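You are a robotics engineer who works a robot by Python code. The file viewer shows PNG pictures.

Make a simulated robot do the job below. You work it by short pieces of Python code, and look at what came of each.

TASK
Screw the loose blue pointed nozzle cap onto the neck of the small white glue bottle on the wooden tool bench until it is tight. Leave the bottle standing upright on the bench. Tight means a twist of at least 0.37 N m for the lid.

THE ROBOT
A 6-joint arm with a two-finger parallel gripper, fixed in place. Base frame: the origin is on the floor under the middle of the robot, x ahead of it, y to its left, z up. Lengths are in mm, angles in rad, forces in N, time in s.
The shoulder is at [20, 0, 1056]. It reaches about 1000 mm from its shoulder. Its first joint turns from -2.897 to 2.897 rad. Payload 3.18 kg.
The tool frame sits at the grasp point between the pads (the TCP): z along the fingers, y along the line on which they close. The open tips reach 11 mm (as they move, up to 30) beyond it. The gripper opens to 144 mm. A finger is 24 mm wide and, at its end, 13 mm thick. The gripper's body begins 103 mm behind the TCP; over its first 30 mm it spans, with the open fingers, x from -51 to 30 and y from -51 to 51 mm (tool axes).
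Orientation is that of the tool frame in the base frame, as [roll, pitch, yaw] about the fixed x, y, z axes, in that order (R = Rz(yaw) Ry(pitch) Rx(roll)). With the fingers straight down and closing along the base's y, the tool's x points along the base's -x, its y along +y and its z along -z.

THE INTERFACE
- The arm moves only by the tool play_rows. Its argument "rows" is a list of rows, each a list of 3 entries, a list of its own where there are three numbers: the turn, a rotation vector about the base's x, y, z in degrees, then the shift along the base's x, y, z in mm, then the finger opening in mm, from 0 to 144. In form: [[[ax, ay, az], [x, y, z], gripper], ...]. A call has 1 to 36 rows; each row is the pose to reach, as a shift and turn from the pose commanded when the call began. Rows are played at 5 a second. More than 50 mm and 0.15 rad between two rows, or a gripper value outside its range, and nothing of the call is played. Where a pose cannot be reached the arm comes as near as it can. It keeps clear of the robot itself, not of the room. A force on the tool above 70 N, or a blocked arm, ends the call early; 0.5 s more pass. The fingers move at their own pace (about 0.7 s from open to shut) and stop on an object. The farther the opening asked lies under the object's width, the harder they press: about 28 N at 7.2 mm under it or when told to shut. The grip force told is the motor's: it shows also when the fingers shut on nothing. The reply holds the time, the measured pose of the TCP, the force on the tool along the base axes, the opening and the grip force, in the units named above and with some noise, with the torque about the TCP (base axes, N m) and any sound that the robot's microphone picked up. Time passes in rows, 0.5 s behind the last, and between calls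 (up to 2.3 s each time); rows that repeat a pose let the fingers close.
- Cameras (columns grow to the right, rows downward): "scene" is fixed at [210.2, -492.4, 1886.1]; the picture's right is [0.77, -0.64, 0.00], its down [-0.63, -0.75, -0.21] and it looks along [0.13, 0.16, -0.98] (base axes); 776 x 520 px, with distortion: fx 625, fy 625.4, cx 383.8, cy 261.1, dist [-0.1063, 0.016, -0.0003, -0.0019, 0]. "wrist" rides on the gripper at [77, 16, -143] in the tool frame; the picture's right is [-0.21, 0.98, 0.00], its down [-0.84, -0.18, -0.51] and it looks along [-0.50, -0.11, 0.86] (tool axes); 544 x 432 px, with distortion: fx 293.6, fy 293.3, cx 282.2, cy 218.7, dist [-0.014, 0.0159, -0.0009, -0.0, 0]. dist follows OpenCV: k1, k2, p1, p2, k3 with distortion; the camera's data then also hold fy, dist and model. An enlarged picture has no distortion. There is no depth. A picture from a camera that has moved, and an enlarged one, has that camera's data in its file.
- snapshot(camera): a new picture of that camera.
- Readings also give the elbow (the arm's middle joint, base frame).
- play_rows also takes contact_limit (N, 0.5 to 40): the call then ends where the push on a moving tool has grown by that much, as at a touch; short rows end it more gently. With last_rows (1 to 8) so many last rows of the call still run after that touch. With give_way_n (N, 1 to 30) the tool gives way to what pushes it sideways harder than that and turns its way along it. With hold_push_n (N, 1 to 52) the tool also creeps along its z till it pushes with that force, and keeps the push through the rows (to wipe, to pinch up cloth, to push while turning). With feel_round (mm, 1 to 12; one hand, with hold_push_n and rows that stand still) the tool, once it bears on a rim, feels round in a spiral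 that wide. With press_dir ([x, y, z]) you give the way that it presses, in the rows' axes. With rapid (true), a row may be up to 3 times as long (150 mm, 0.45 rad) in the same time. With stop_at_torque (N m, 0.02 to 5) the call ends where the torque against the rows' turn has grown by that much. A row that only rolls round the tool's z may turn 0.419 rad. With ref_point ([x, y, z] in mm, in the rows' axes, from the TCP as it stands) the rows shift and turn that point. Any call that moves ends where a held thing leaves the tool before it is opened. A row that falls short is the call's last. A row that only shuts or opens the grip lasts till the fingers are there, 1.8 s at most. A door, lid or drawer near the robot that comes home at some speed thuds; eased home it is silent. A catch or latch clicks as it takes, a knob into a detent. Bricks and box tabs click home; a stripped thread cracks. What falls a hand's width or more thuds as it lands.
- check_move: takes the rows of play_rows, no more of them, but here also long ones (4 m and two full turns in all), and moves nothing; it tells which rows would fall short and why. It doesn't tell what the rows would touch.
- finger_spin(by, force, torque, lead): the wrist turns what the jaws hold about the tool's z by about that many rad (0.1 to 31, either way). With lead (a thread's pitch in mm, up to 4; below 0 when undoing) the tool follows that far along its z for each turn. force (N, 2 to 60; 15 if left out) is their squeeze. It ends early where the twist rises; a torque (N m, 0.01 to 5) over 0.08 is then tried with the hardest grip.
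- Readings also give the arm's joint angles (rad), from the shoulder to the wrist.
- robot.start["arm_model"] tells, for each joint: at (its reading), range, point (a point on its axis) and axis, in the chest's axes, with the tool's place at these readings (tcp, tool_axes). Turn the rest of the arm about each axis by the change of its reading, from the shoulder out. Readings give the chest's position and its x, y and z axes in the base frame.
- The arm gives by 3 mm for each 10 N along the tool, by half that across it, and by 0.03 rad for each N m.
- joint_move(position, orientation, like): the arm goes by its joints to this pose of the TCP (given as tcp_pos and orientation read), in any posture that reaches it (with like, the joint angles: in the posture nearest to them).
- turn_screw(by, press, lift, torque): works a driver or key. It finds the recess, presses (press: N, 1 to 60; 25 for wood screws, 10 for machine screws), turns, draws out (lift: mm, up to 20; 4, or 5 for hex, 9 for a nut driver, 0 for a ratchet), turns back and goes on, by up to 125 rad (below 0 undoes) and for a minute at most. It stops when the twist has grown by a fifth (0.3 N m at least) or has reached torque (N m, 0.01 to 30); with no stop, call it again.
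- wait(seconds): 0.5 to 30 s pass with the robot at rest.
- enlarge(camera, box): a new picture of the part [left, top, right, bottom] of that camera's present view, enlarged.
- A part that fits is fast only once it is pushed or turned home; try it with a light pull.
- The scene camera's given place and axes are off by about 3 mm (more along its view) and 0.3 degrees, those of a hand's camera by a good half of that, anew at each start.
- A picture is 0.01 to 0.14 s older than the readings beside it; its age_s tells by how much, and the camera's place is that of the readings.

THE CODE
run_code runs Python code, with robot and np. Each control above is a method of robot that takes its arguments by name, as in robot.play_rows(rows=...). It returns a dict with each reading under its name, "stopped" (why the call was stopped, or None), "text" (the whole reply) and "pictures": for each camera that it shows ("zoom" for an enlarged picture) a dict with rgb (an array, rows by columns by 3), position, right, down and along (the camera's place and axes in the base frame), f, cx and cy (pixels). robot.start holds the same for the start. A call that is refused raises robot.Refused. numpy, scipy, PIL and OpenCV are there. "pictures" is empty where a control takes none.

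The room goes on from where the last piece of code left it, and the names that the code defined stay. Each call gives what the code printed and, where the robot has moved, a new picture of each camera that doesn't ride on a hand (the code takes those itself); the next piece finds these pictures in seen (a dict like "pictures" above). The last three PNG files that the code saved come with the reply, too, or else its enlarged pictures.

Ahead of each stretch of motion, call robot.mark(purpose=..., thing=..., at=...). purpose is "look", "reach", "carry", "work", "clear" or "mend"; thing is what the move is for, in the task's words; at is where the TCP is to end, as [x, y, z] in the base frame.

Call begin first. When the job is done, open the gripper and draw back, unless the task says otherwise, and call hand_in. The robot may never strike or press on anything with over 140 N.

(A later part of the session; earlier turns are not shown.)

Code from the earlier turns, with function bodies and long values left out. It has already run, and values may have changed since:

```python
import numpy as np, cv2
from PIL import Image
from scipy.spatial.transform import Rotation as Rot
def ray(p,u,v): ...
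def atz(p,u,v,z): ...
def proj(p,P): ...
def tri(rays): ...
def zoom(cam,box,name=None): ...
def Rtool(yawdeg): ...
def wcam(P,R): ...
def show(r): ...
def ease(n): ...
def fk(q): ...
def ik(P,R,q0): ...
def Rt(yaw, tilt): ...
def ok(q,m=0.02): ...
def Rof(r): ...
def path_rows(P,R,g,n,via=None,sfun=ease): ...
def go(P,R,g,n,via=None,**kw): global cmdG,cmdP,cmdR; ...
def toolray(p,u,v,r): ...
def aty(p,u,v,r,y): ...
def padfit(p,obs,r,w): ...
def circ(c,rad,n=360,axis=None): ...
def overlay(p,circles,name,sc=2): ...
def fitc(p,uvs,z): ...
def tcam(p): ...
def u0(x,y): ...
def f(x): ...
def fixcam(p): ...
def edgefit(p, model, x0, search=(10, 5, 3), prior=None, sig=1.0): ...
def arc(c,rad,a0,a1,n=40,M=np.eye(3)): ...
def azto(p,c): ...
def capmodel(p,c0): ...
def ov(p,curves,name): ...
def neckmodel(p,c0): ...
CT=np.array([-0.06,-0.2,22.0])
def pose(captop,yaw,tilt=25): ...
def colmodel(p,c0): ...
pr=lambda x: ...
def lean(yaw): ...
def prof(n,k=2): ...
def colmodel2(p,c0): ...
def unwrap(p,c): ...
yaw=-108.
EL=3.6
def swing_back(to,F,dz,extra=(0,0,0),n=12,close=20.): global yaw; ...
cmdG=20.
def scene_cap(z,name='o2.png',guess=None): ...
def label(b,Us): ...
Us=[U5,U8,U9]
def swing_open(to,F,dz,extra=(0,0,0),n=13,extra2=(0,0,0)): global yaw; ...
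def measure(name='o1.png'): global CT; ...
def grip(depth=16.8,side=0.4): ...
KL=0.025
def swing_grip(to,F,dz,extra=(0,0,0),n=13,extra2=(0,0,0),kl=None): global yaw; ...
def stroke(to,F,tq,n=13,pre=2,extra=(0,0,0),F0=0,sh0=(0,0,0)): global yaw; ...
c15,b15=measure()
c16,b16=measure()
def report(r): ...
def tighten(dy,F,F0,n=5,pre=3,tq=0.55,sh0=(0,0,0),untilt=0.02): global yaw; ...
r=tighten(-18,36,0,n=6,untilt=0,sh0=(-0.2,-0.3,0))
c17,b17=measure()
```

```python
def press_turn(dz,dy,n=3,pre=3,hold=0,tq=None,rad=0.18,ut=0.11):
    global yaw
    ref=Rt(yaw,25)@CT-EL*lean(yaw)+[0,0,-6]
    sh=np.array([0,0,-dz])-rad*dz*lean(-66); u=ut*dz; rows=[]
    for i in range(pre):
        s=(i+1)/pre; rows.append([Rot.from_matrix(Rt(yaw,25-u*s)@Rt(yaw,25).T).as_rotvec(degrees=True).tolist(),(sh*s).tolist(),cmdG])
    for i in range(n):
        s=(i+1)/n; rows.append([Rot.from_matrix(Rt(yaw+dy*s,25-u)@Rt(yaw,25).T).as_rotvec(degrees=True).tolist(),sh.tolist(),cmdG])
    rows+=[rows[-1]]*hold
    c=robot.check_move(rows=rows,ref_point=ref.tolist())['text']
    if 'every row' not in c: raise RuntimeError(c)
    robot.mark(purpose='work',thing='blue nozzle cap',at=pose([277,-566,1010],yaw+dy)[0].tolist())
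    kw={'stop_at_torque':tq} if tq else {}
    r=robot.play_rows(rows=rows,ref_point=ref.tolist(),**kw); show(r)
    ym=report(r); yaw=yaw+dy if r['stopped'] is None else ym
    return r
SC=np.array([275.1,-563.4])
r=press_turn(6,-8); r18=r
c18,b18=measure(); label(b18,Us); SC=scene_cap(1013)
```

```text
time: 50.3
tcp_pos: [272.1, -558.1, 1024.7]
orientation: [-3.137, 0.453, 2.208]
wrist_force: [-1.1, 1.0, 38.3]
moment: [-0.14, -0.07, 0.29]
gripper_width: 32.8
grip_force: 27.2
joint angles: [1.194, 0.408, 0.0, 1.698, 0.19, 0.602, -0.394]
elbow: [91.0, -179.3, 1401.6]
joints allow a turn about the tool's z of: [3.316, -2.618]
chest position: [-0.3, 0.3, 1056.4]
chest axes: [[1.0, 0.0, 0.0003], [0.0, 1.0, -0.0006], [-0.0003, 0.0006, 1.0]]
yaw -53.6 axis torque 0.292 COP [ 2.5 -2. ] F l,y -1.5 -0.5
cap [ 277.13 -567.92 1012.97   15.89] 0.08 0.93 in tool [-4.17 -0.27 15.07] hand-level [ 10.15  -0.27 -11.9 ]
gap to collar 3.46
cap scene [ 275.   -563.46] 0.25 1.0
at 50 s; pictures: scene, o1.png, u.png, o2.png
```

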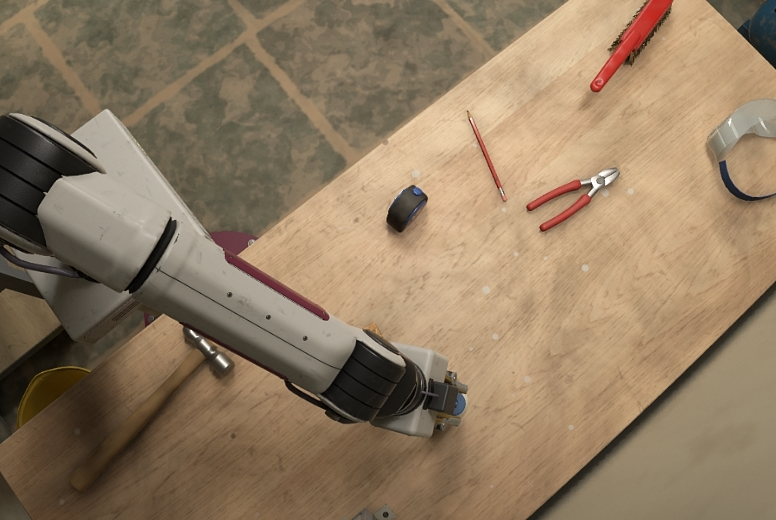

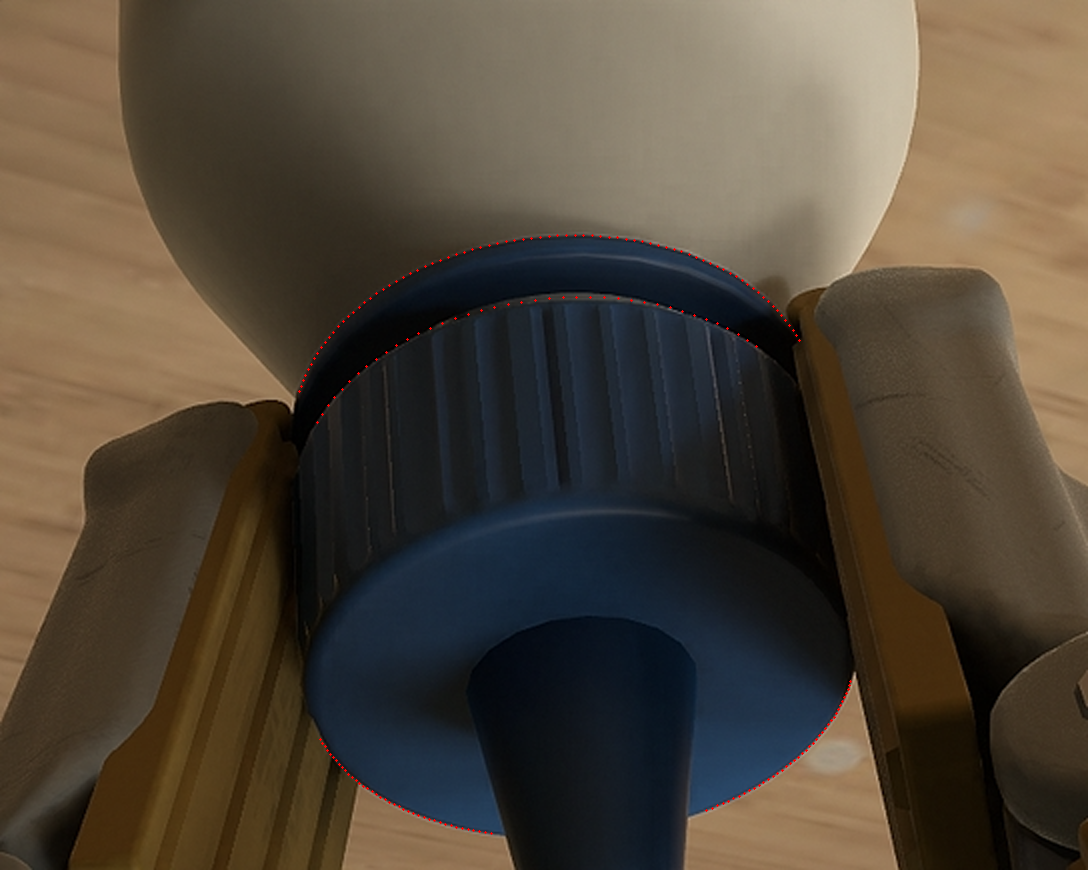

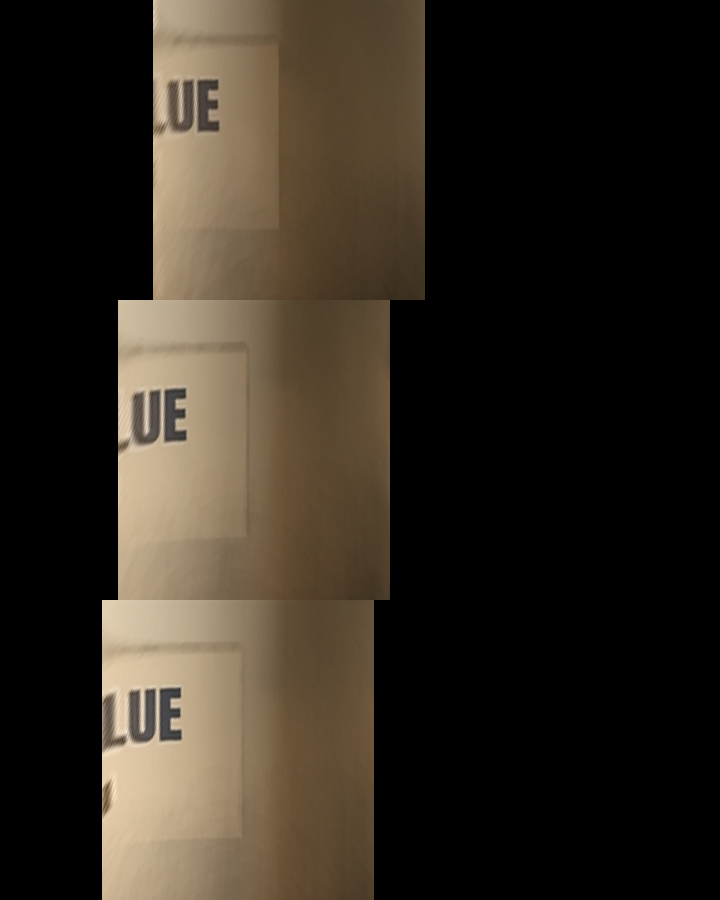

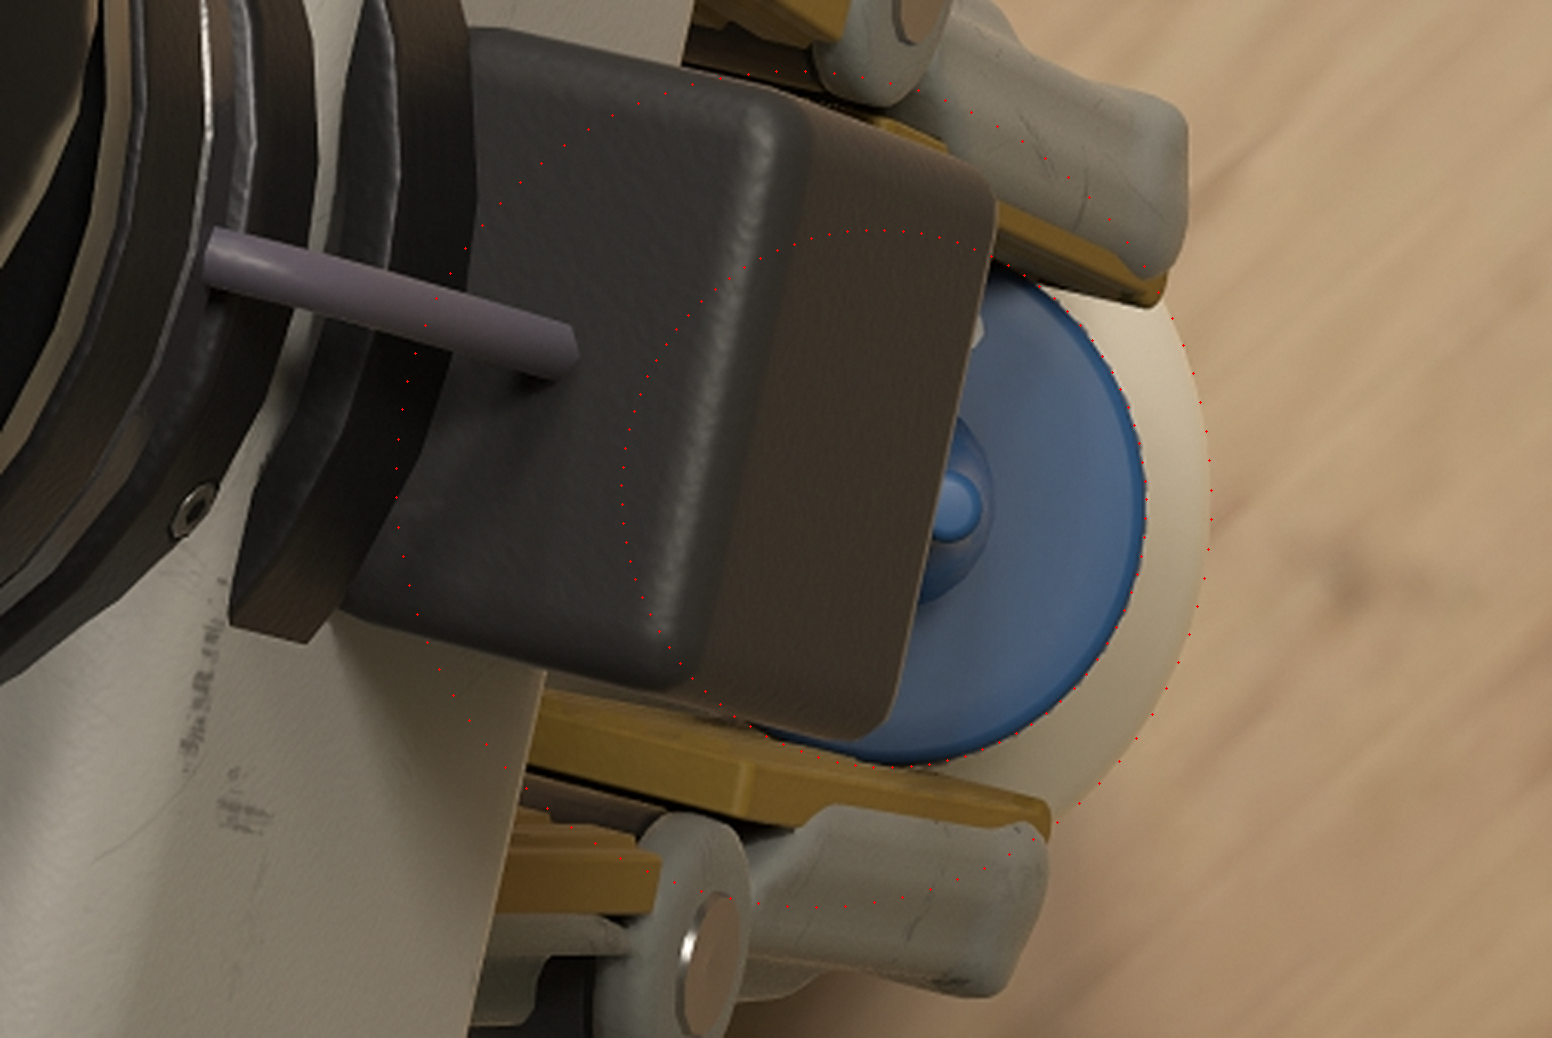

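```python
ref=Rt(yaw,25)@CT-EL*lean(yaw)+[0,0,-6]
rv=Rot.from_matrix(Rt(yaw,25)@Rt(yaw,25-0.66).T).as_rotvec(degrees=True)
sh=np.array([0,0,16.5])+3.2*lean(-66)
rows=[[(rv*s).tolist(),(sh*s).tolist(),cmdG] for s in (.33,.67,1)]
rows.append([rv.tolist(),sh.tolist(),42.])
up=np.array([0,0,24.])+4*lean(yaw)
rows+=[[rv.tolist(),(sh+up*s).tolist(),42.] for s in (.35,.8,1)]
print(robot.check_move(rows=rows,ref_point=ref.tolist())['text'])
robot.mark(purpose='reach',thing='blue nozzle cap',at=(np.array(r['tcp_pos'])+up).tolist())
r=robot.play_rows(rows=rows,ref_point=ref.tolist()); show(r); r19=r; cmdG=42.
def measure(name='o1.png',guess=(6.1,-0.27,-35)):
    global CT
    p=fixcam(zoom('wrist',[222,112,332,200])); best=None
    for dz in np.arange(-6,6.1,1.5):
      for dy in (-1.5,0,1.5):
        c0=p['tcp']+p['R']@(Rt(0,25).T@np.array(guess)+[0,dy,0])+[0,0,dz]
        b,e,w_=edgefit(p,capmodel(p,c0),[*c0,15.6],search=(7,5,3,2),prior=lambda x:[(x[3]-15.6)*5])
        sc=2*w_-e-abs(b[3]-15.6)
        if best is None or sc>best[0]: best=(sc,b,e,w_)
    _,b,e,w_=best
    CT=p['R'].T@(b[:3]-p['tcp'])
    print('cap',b.round(2),round(e,2),round(w_,2),'in tool',CT.round(2),'hand-level',(Rt(0,25)@CT).round(2))
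    ov(p,capmodel(p,c0)(b),name); return p,b
c19,b19=measure(); label(b19,Us); SC=scene_cap(1013)
```

```text
every row is in reach
time: 52.5
tcp_pos: [275.0, -560.9, 1044.0]
orientation: [-3.141, 0.43, 2.205]
wrist_force: [-0.1, 0.2, -0.1]
moment: [-0.02, -0.01, -0.02]
gripper_width: 42.1
grip_force: 0.1
joint angles: [1.19, 0.405, 0.0, 1.63, 0.164, 0.693, -0.358]
elbow: [88.7, -176.7, 1401.7]
joints allow a turn about the tool's z of: [3.316, -2.618]
chest position: [-0.4, -0.4, 1056.7]
chest axes: [[1.0, 0.0, 0.0], [0.0, 1.0, 0.0], [0.0, 0.0, 1.0]]
cap [ 277.13 -567.22 1014.11   15.51] 0.01 1.0 in tool [ 8.44 -1.22 30.53] hand-level [  5.25  -1.22 -31.24]
cap scene [ 274.95 -563.22] 0.22 0.5916666666666667
at 52 s; pictures: scene, o1.png, u.png, o2.png
```

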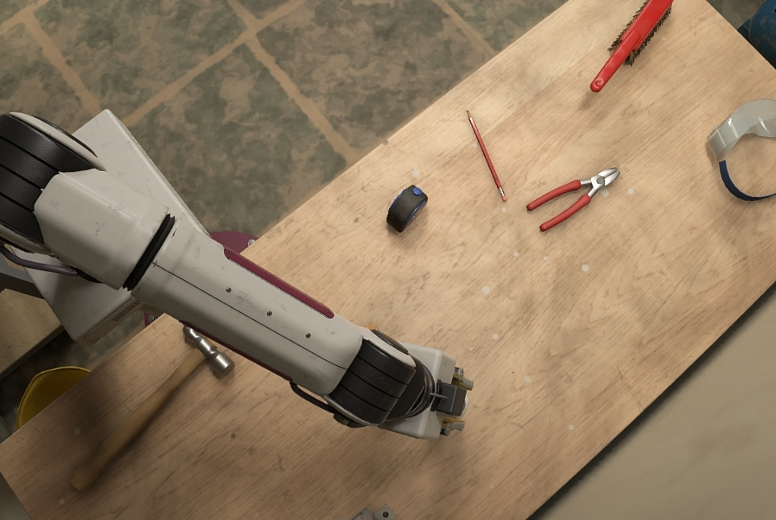

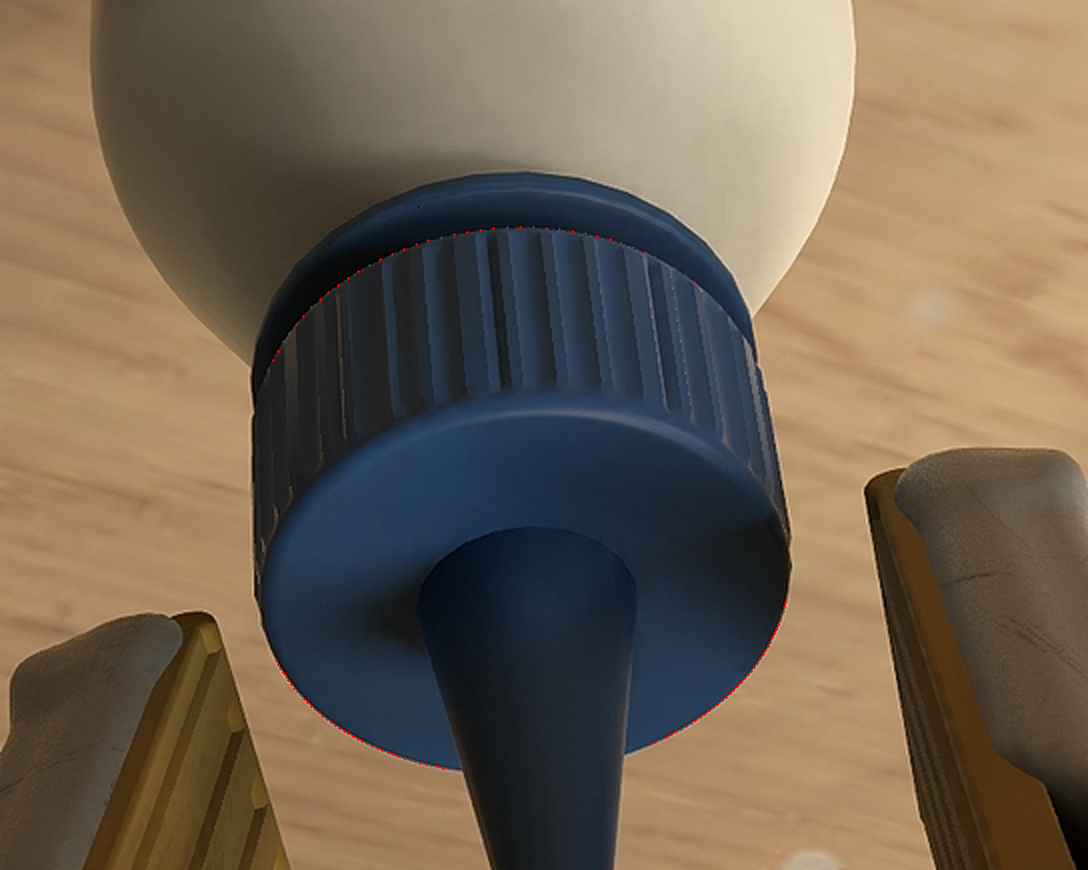

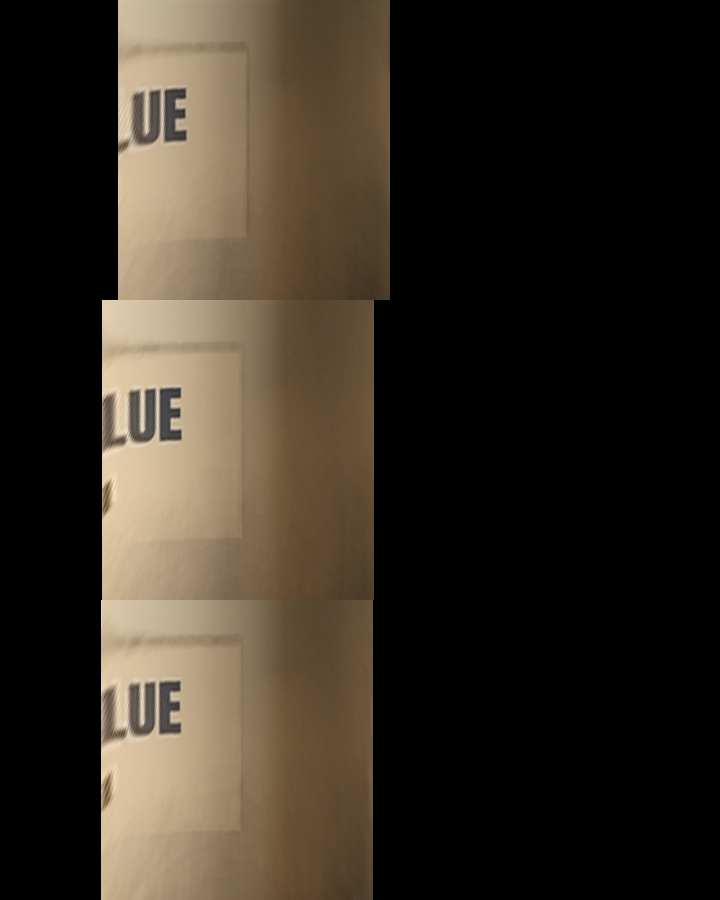

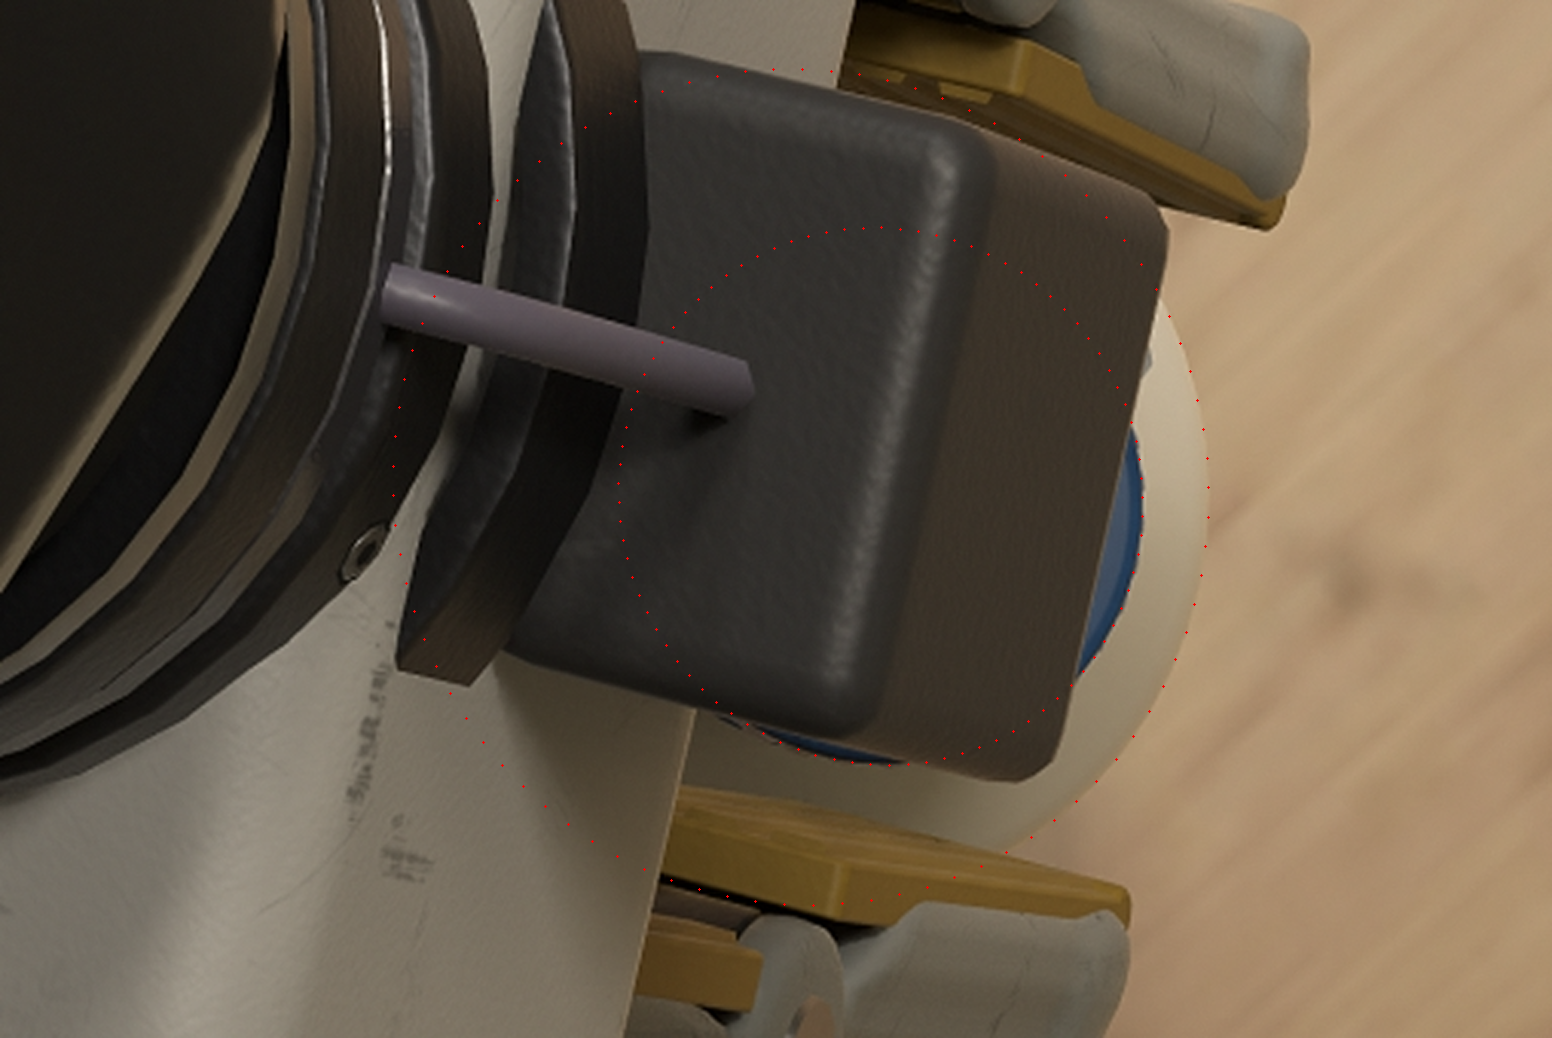

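```python
sh=np.array([0,0,5.])-1.0*Rt(yaw,25)[:,1]-0.8*lean(yaw)
robot.mark(purpose='reach',thing='blue nozzle cap',at=(np.array(r['tcp_pos'])+sh-[0,0,4]).tolist())
r=robot.play_rows(rows=[[[0,0,0],sh.tolist(),42.],[[0,0,0],sh.tolist(),18.]]); show(r)
assert np.linalg.norm(r['wrist_force'])<2 and r['gripper_width']<21
r=robot.play_rows(rows=[[[0,0,0],[0,0,0],18.]]*3+[[[0,0,0],[0,0,0],0.]],hold_push_n=6,press_dir=[0,0,-1]); show(r); r20=r; cmdG=0.
c20,b20=measure(); report(r)
W=robot.snapshot(camera='wrist')['pictures']['wrist']; Image.fromarray(W['rgb']).resize((1088,864),Image.LANCZOS).rotate(180).save('w.png')
```

```text
time: 53.3
tcp_pos: [273.4, -561.8, 1049.4]
orientation: [3.141, 0.434, 2.206]
wrist_force: [-1.0, -0.1, 0.5]
moment: [-0.03, -0.01, 0.02]
gripper_width: 17.8
grip_force: 0.0
joint angles: [1.192, 0.4, 0.0, 1.623, 0.164, 0.707, -0.358]
elbow: [88.0, -175.3, 1403.0]
joints allow a turn about the tool's z of: [3.316, -2.618]
chest position: [-0.4, -0.4, 1056.7]
chest axes: [[1.0, 0.0, 0.0], [0.0, 1.0, 0.0], [0.0, 0.0, 1.0]]
time: 55.3
tcp_pos: [273.2, -561.9, 1047.8]
orientation: [-3.139, 0.439, 2.203]
wrist_force: [1.3, 0.9, 5.7]
mean force: [-0.14, 0.73, 4.88]
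moment: [0.03, -0.01, 0.0]
gripper_width: 13.0
grip_force: 27.9
joint angles: [1.192, 0.4, 0.0, 1.632, 0.164, 0.689, -0.358]
elbow: [89.1, -174.0, 1402.6]
joints allow a turn about the tool's z of: [3.316, -2.618]
chest position: [-0.4, -0.3, 1056.7]
chest axes: [[1.0, 0.0, 0.0], [0.0, 1.0, -0.0001], [0.0, 0.0001, 1.0]]
cap [ 276.57 -566.49 1014.05   15.55] 0.12 0.37 in tool [ 9.55  0.06 33.14] hand-level [  5.35   0.06 -34.07]
yaw -53.8 axis torque -0.003 COP [-38.  -20.1] F l,y 0.0 1.6
at 55 s; pictures: scene, o1.png, w.png
```

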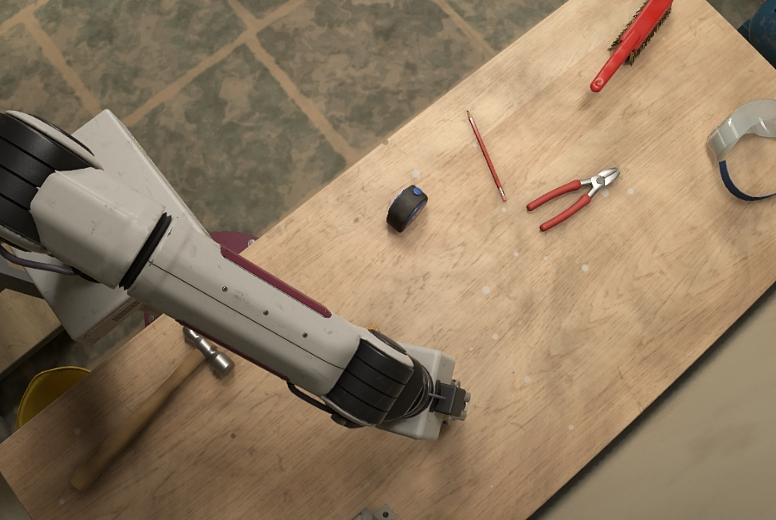

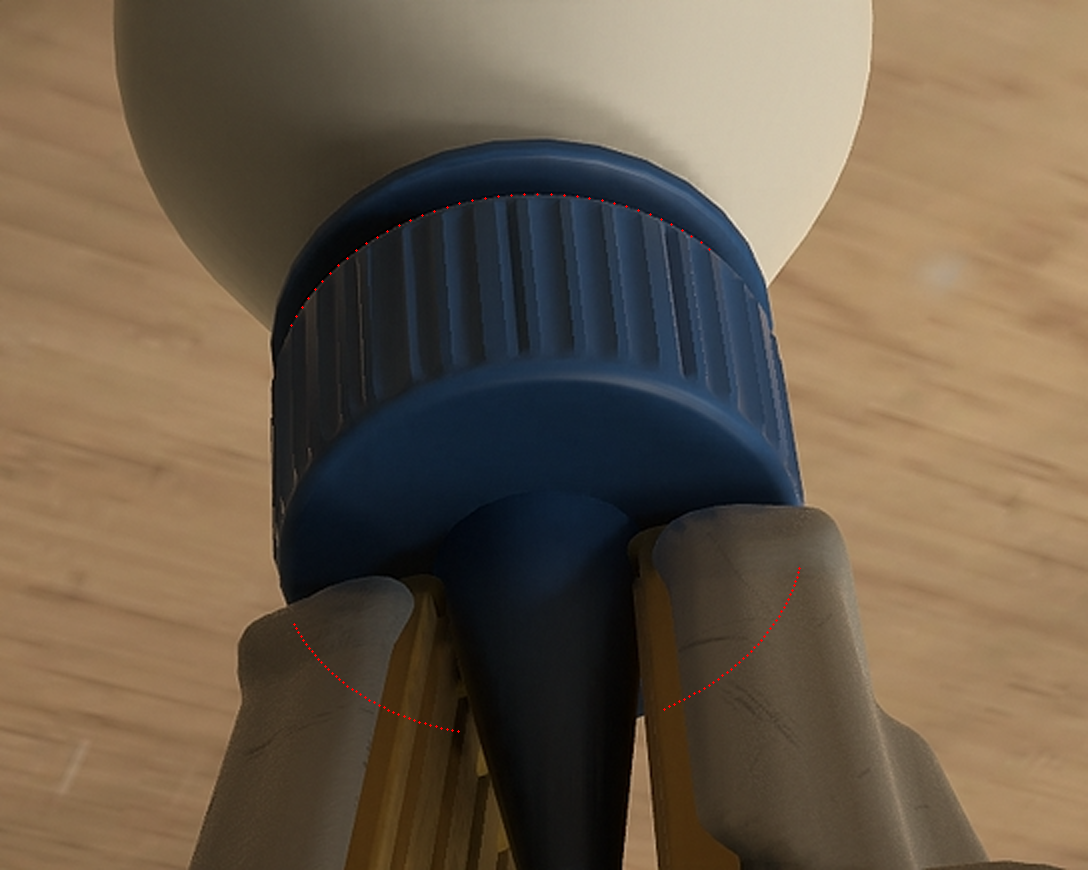

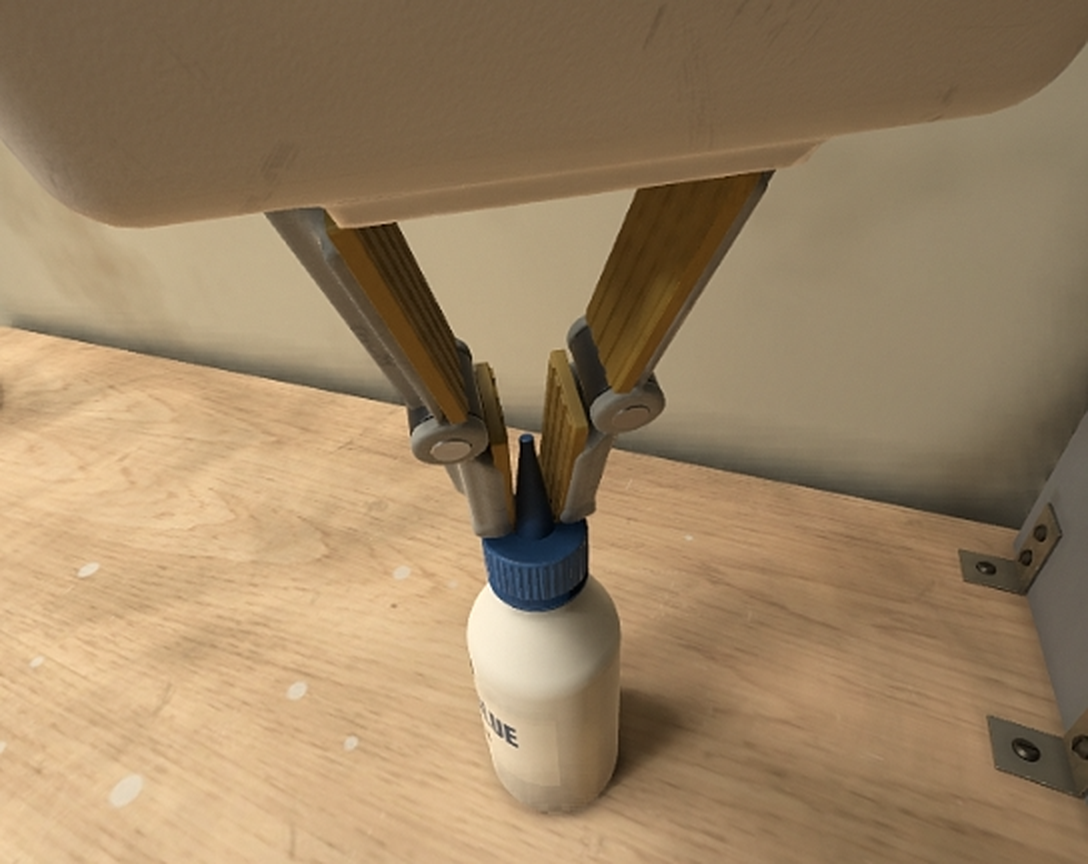

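```python
CT=Rt(0,25).T@np.array([5.8,-0.2,-33.8])
r=press_turn(27,-12,n=4,pre=6,rad=0.16,ut=0.085); r21=r
p=fixcam(zoom('wrist',[222,112,332,200])); ov(p,[],'o1.png'); b21=p['tcp']+p['R']@CT
label(b21,Us)
```

```text
time: 57.7
tcp_pos: [274.1, -562.9, 1046.6]
orientation: [3.14, 0.427, 2.005]
wrist_force: [-0.5, 3.4, 53.6]
moment: [-0.02, -0.08, 0.34]
gripper_width: 13.3
grip_force: 28.0
joint angles: [1.147, 0.403, 0.0, 1.627, 0.009, 0.686, -0.016]
elbow: [99.4, -171.9, 1401.0]
joints allow a turn about the tool's z of: [2.967, -2.967]
chest position: [-1.1, 0.9, 1057.4]
chest axes: [[1.0, 0.0, 0.0004], [0.0, 1.0, -0.0008], [-0.0004, 0.0008, 1.0]]
yaw -65.1 axis torque 0.339 COP [ 2.4 -9.3] F l,y -3.3 1.1
at 58 s; pictures: scene, o1.png, u.png
```

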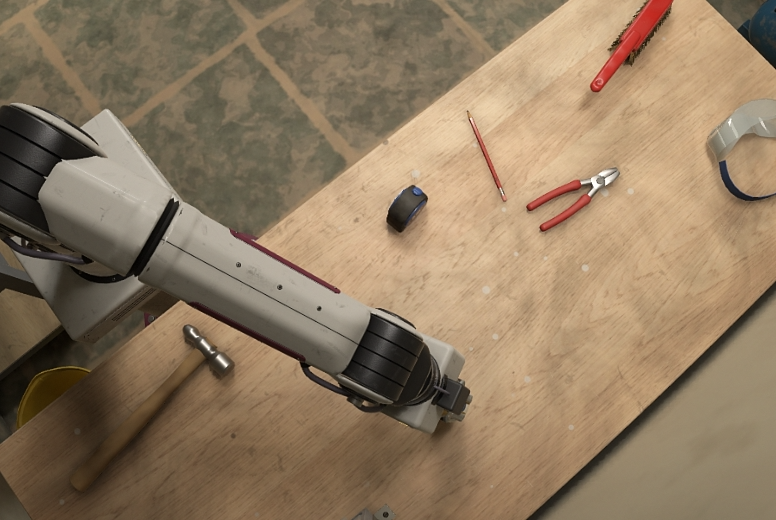

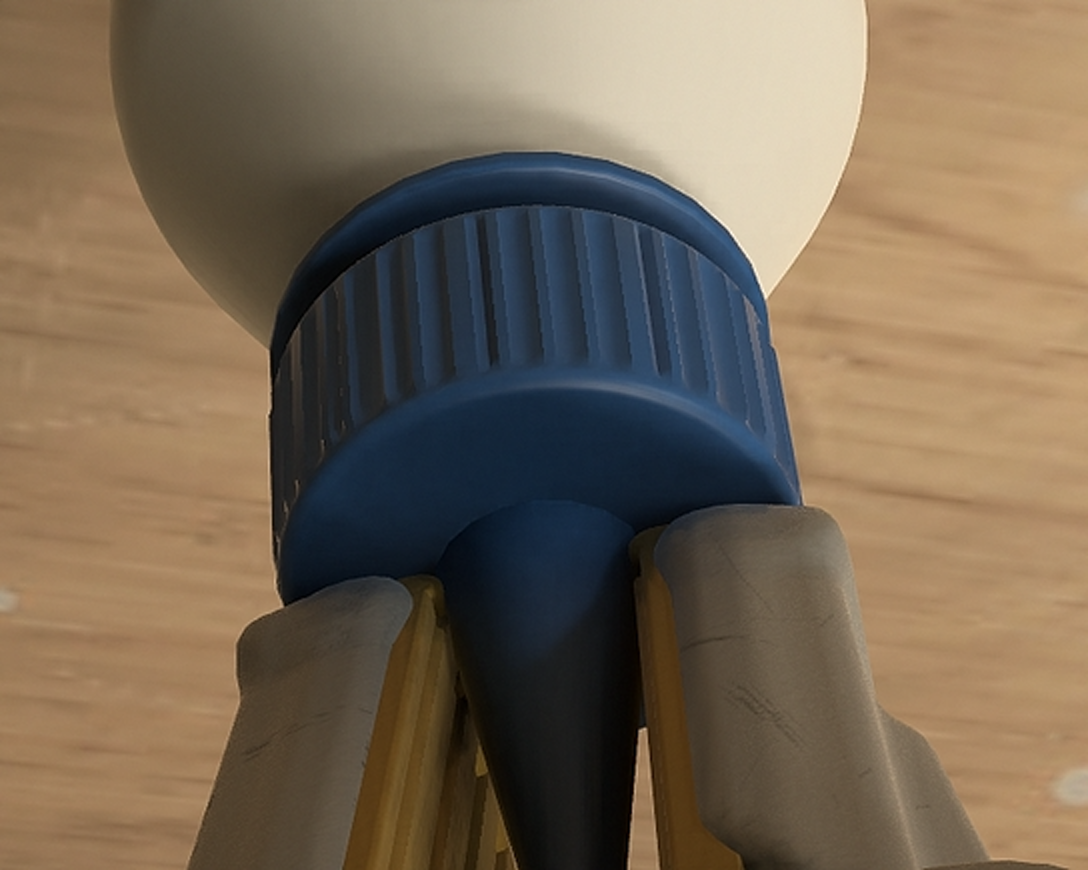

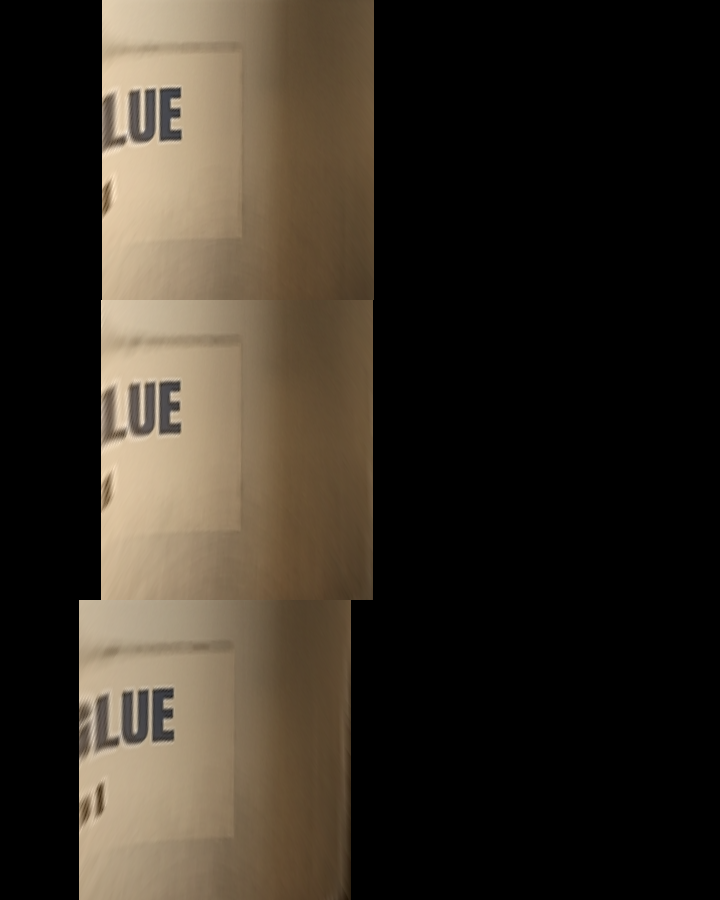

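```python
L21=fixcam(zoom('wrist',[170,20,390,196])); p21=p
r=press_turn(4,-10,n=4,pre=2,rad=0.33,ut=0.0); r22=r
p22=fixcam(zoom('wrist',[222,112,332,200])); ov(p22,[],'o1.png'); b22=p22['tcp']+p22['R']@CT
L22=fixcam(zoom('wrist',[170,20,390,196]))
label(b22,Us)
Image.fromarray(np.hstack([L21['rgb'],L22['rgb']])).save('l.png')
```

```text
time: 59.4
tcp_pos: [276.2, -561.0, 1046.8]
orientation: [3.139, 0.438, 1.83]
wrist_force: [-0.7, 1.4, 59.4]
moment: [-0.11, -0.09, 0.44]
gripper_width: 13.3
grip_force: 28.0
joint angles: [1.107, 0.401, 0.0, 1.634, -0.136, 0.681, 0.293]
elbow: [104.9, -170.1, 1402.4]
joints allow a turn about the tool's z of: [2.618, -3.316]
chest position: [-1.1, 1.0, 1057.4]
chest axes: [[1.0, 0.0, 0.0004], [0.0, 1.0, -0.0009], [-0.0004, 0.0009, 1.0]]
yaw -75.1 axis torque 0.441 COP [ 3.  -3.6] F l,y -1.5 -0.2
at 59 s; pictures: scene, o1.png, u.png, l.png
```

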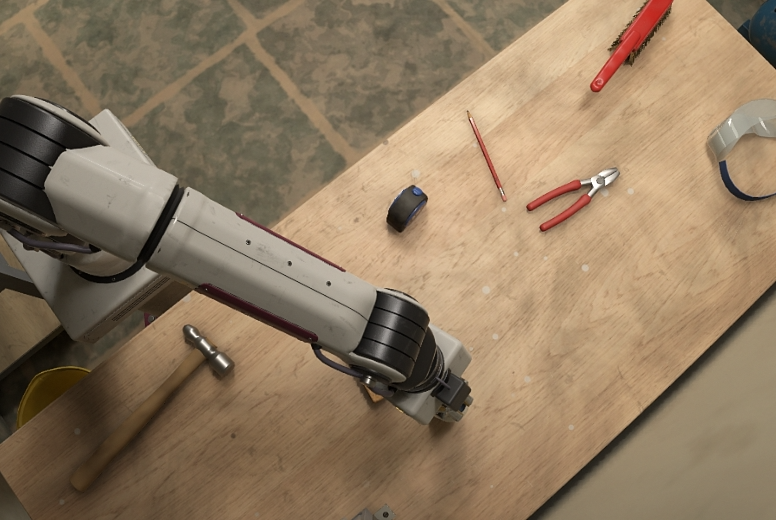

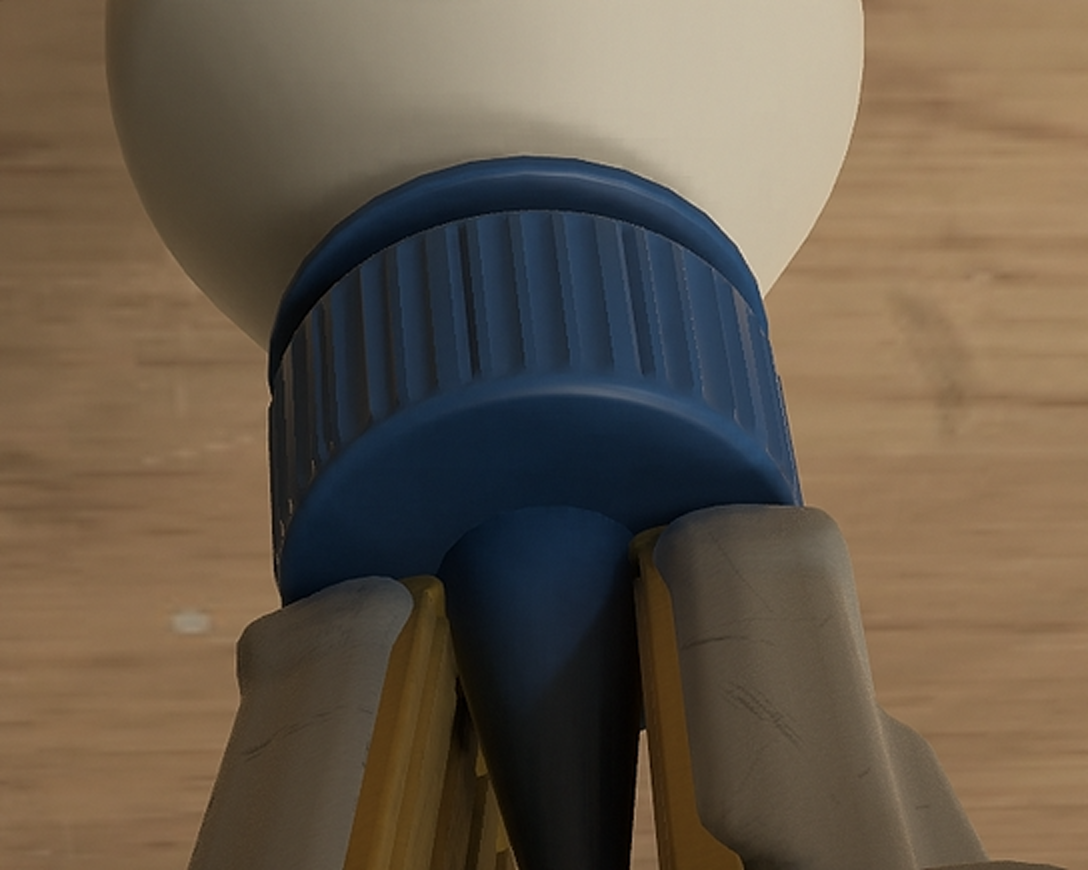

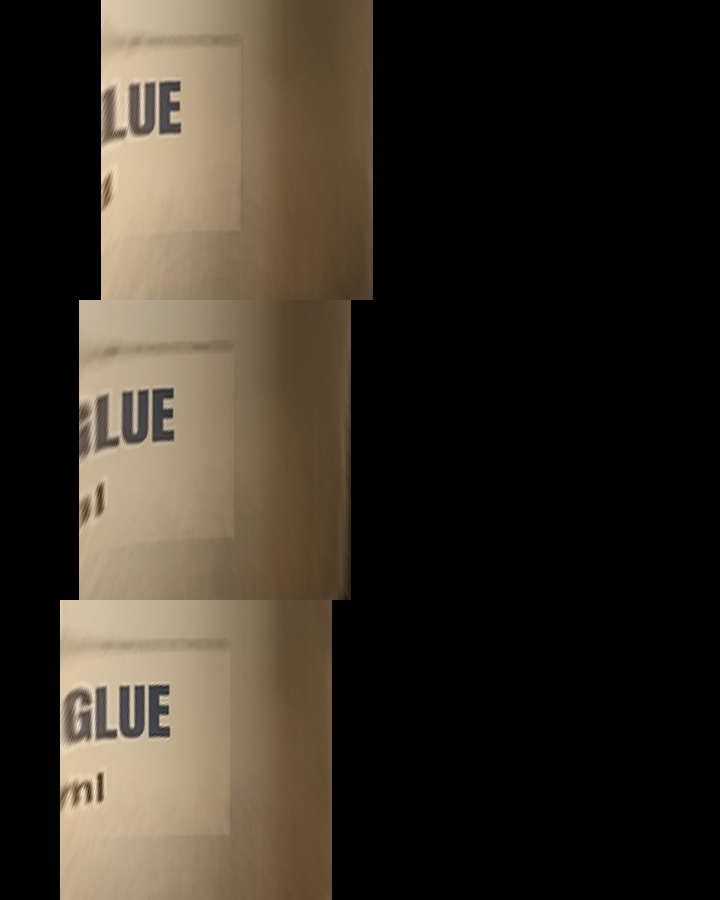

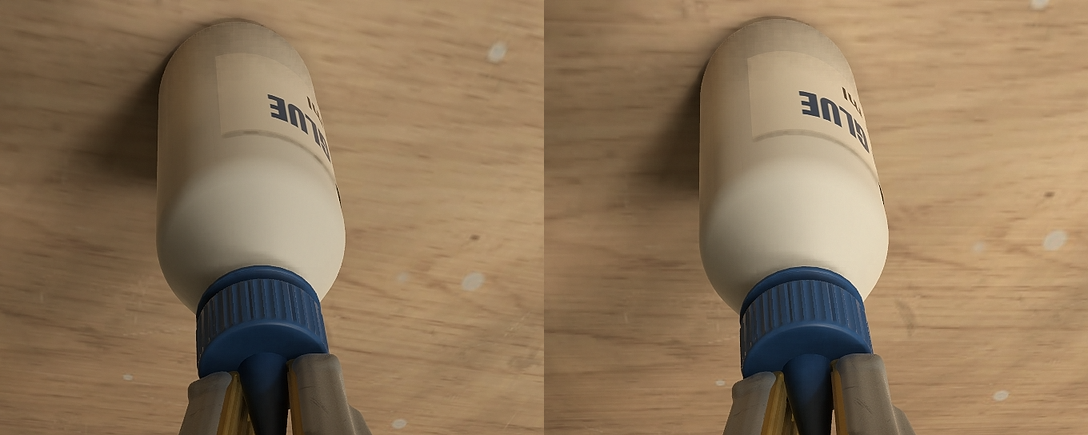

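```python
r=press_turn(2.6,-14,n=6,pre=1,rad=0.25,ut=0.05); r23=r
p23=fixcam(zoom('wrist',[222,112,332,200])); ov(p23,[],'o1.png'); b23=p23['tcp']+p23['R']@CT
L23=fixcam(zoom('wrist',[170,20,390,196]))
label(b23,Us)
Image.fromarray(np.hstack([L22['rgb'],L23['rgb']])).save('l.png')
```

```text
time: 61.2
tcp_pos: [275.7, -560.5, 1046.7]
orientation: [3.127, 0.437, 1.588]
wrist_force: [0.5, -2.9, 65.5]
moment: [-0.3, 0.05, 0.45]
gripper_width: 13.3
grip_force: 27.9
joint angles: [1.063, 0.419, 0.0, 1.606, -0.279, 0.74, 0.658]
elbow: [114.8, -169.3, 1398.0]
joints allow a turn about the tool's z of: [2.269, -3.665]
chest position: [-1.1, 1.0, 1057.4]
chest axes: [[1.0, 0.0, 0.0005], [0.0, 1.0, -0.0009], [-0.0005, 0.0009, 1.0]]
yaw -88.7 axis torque 0.45 COP [-2.3  5.1] F l,y 2.9 1.3
at 61 s; pictures: scene, o1.png, u.png, l.png
```

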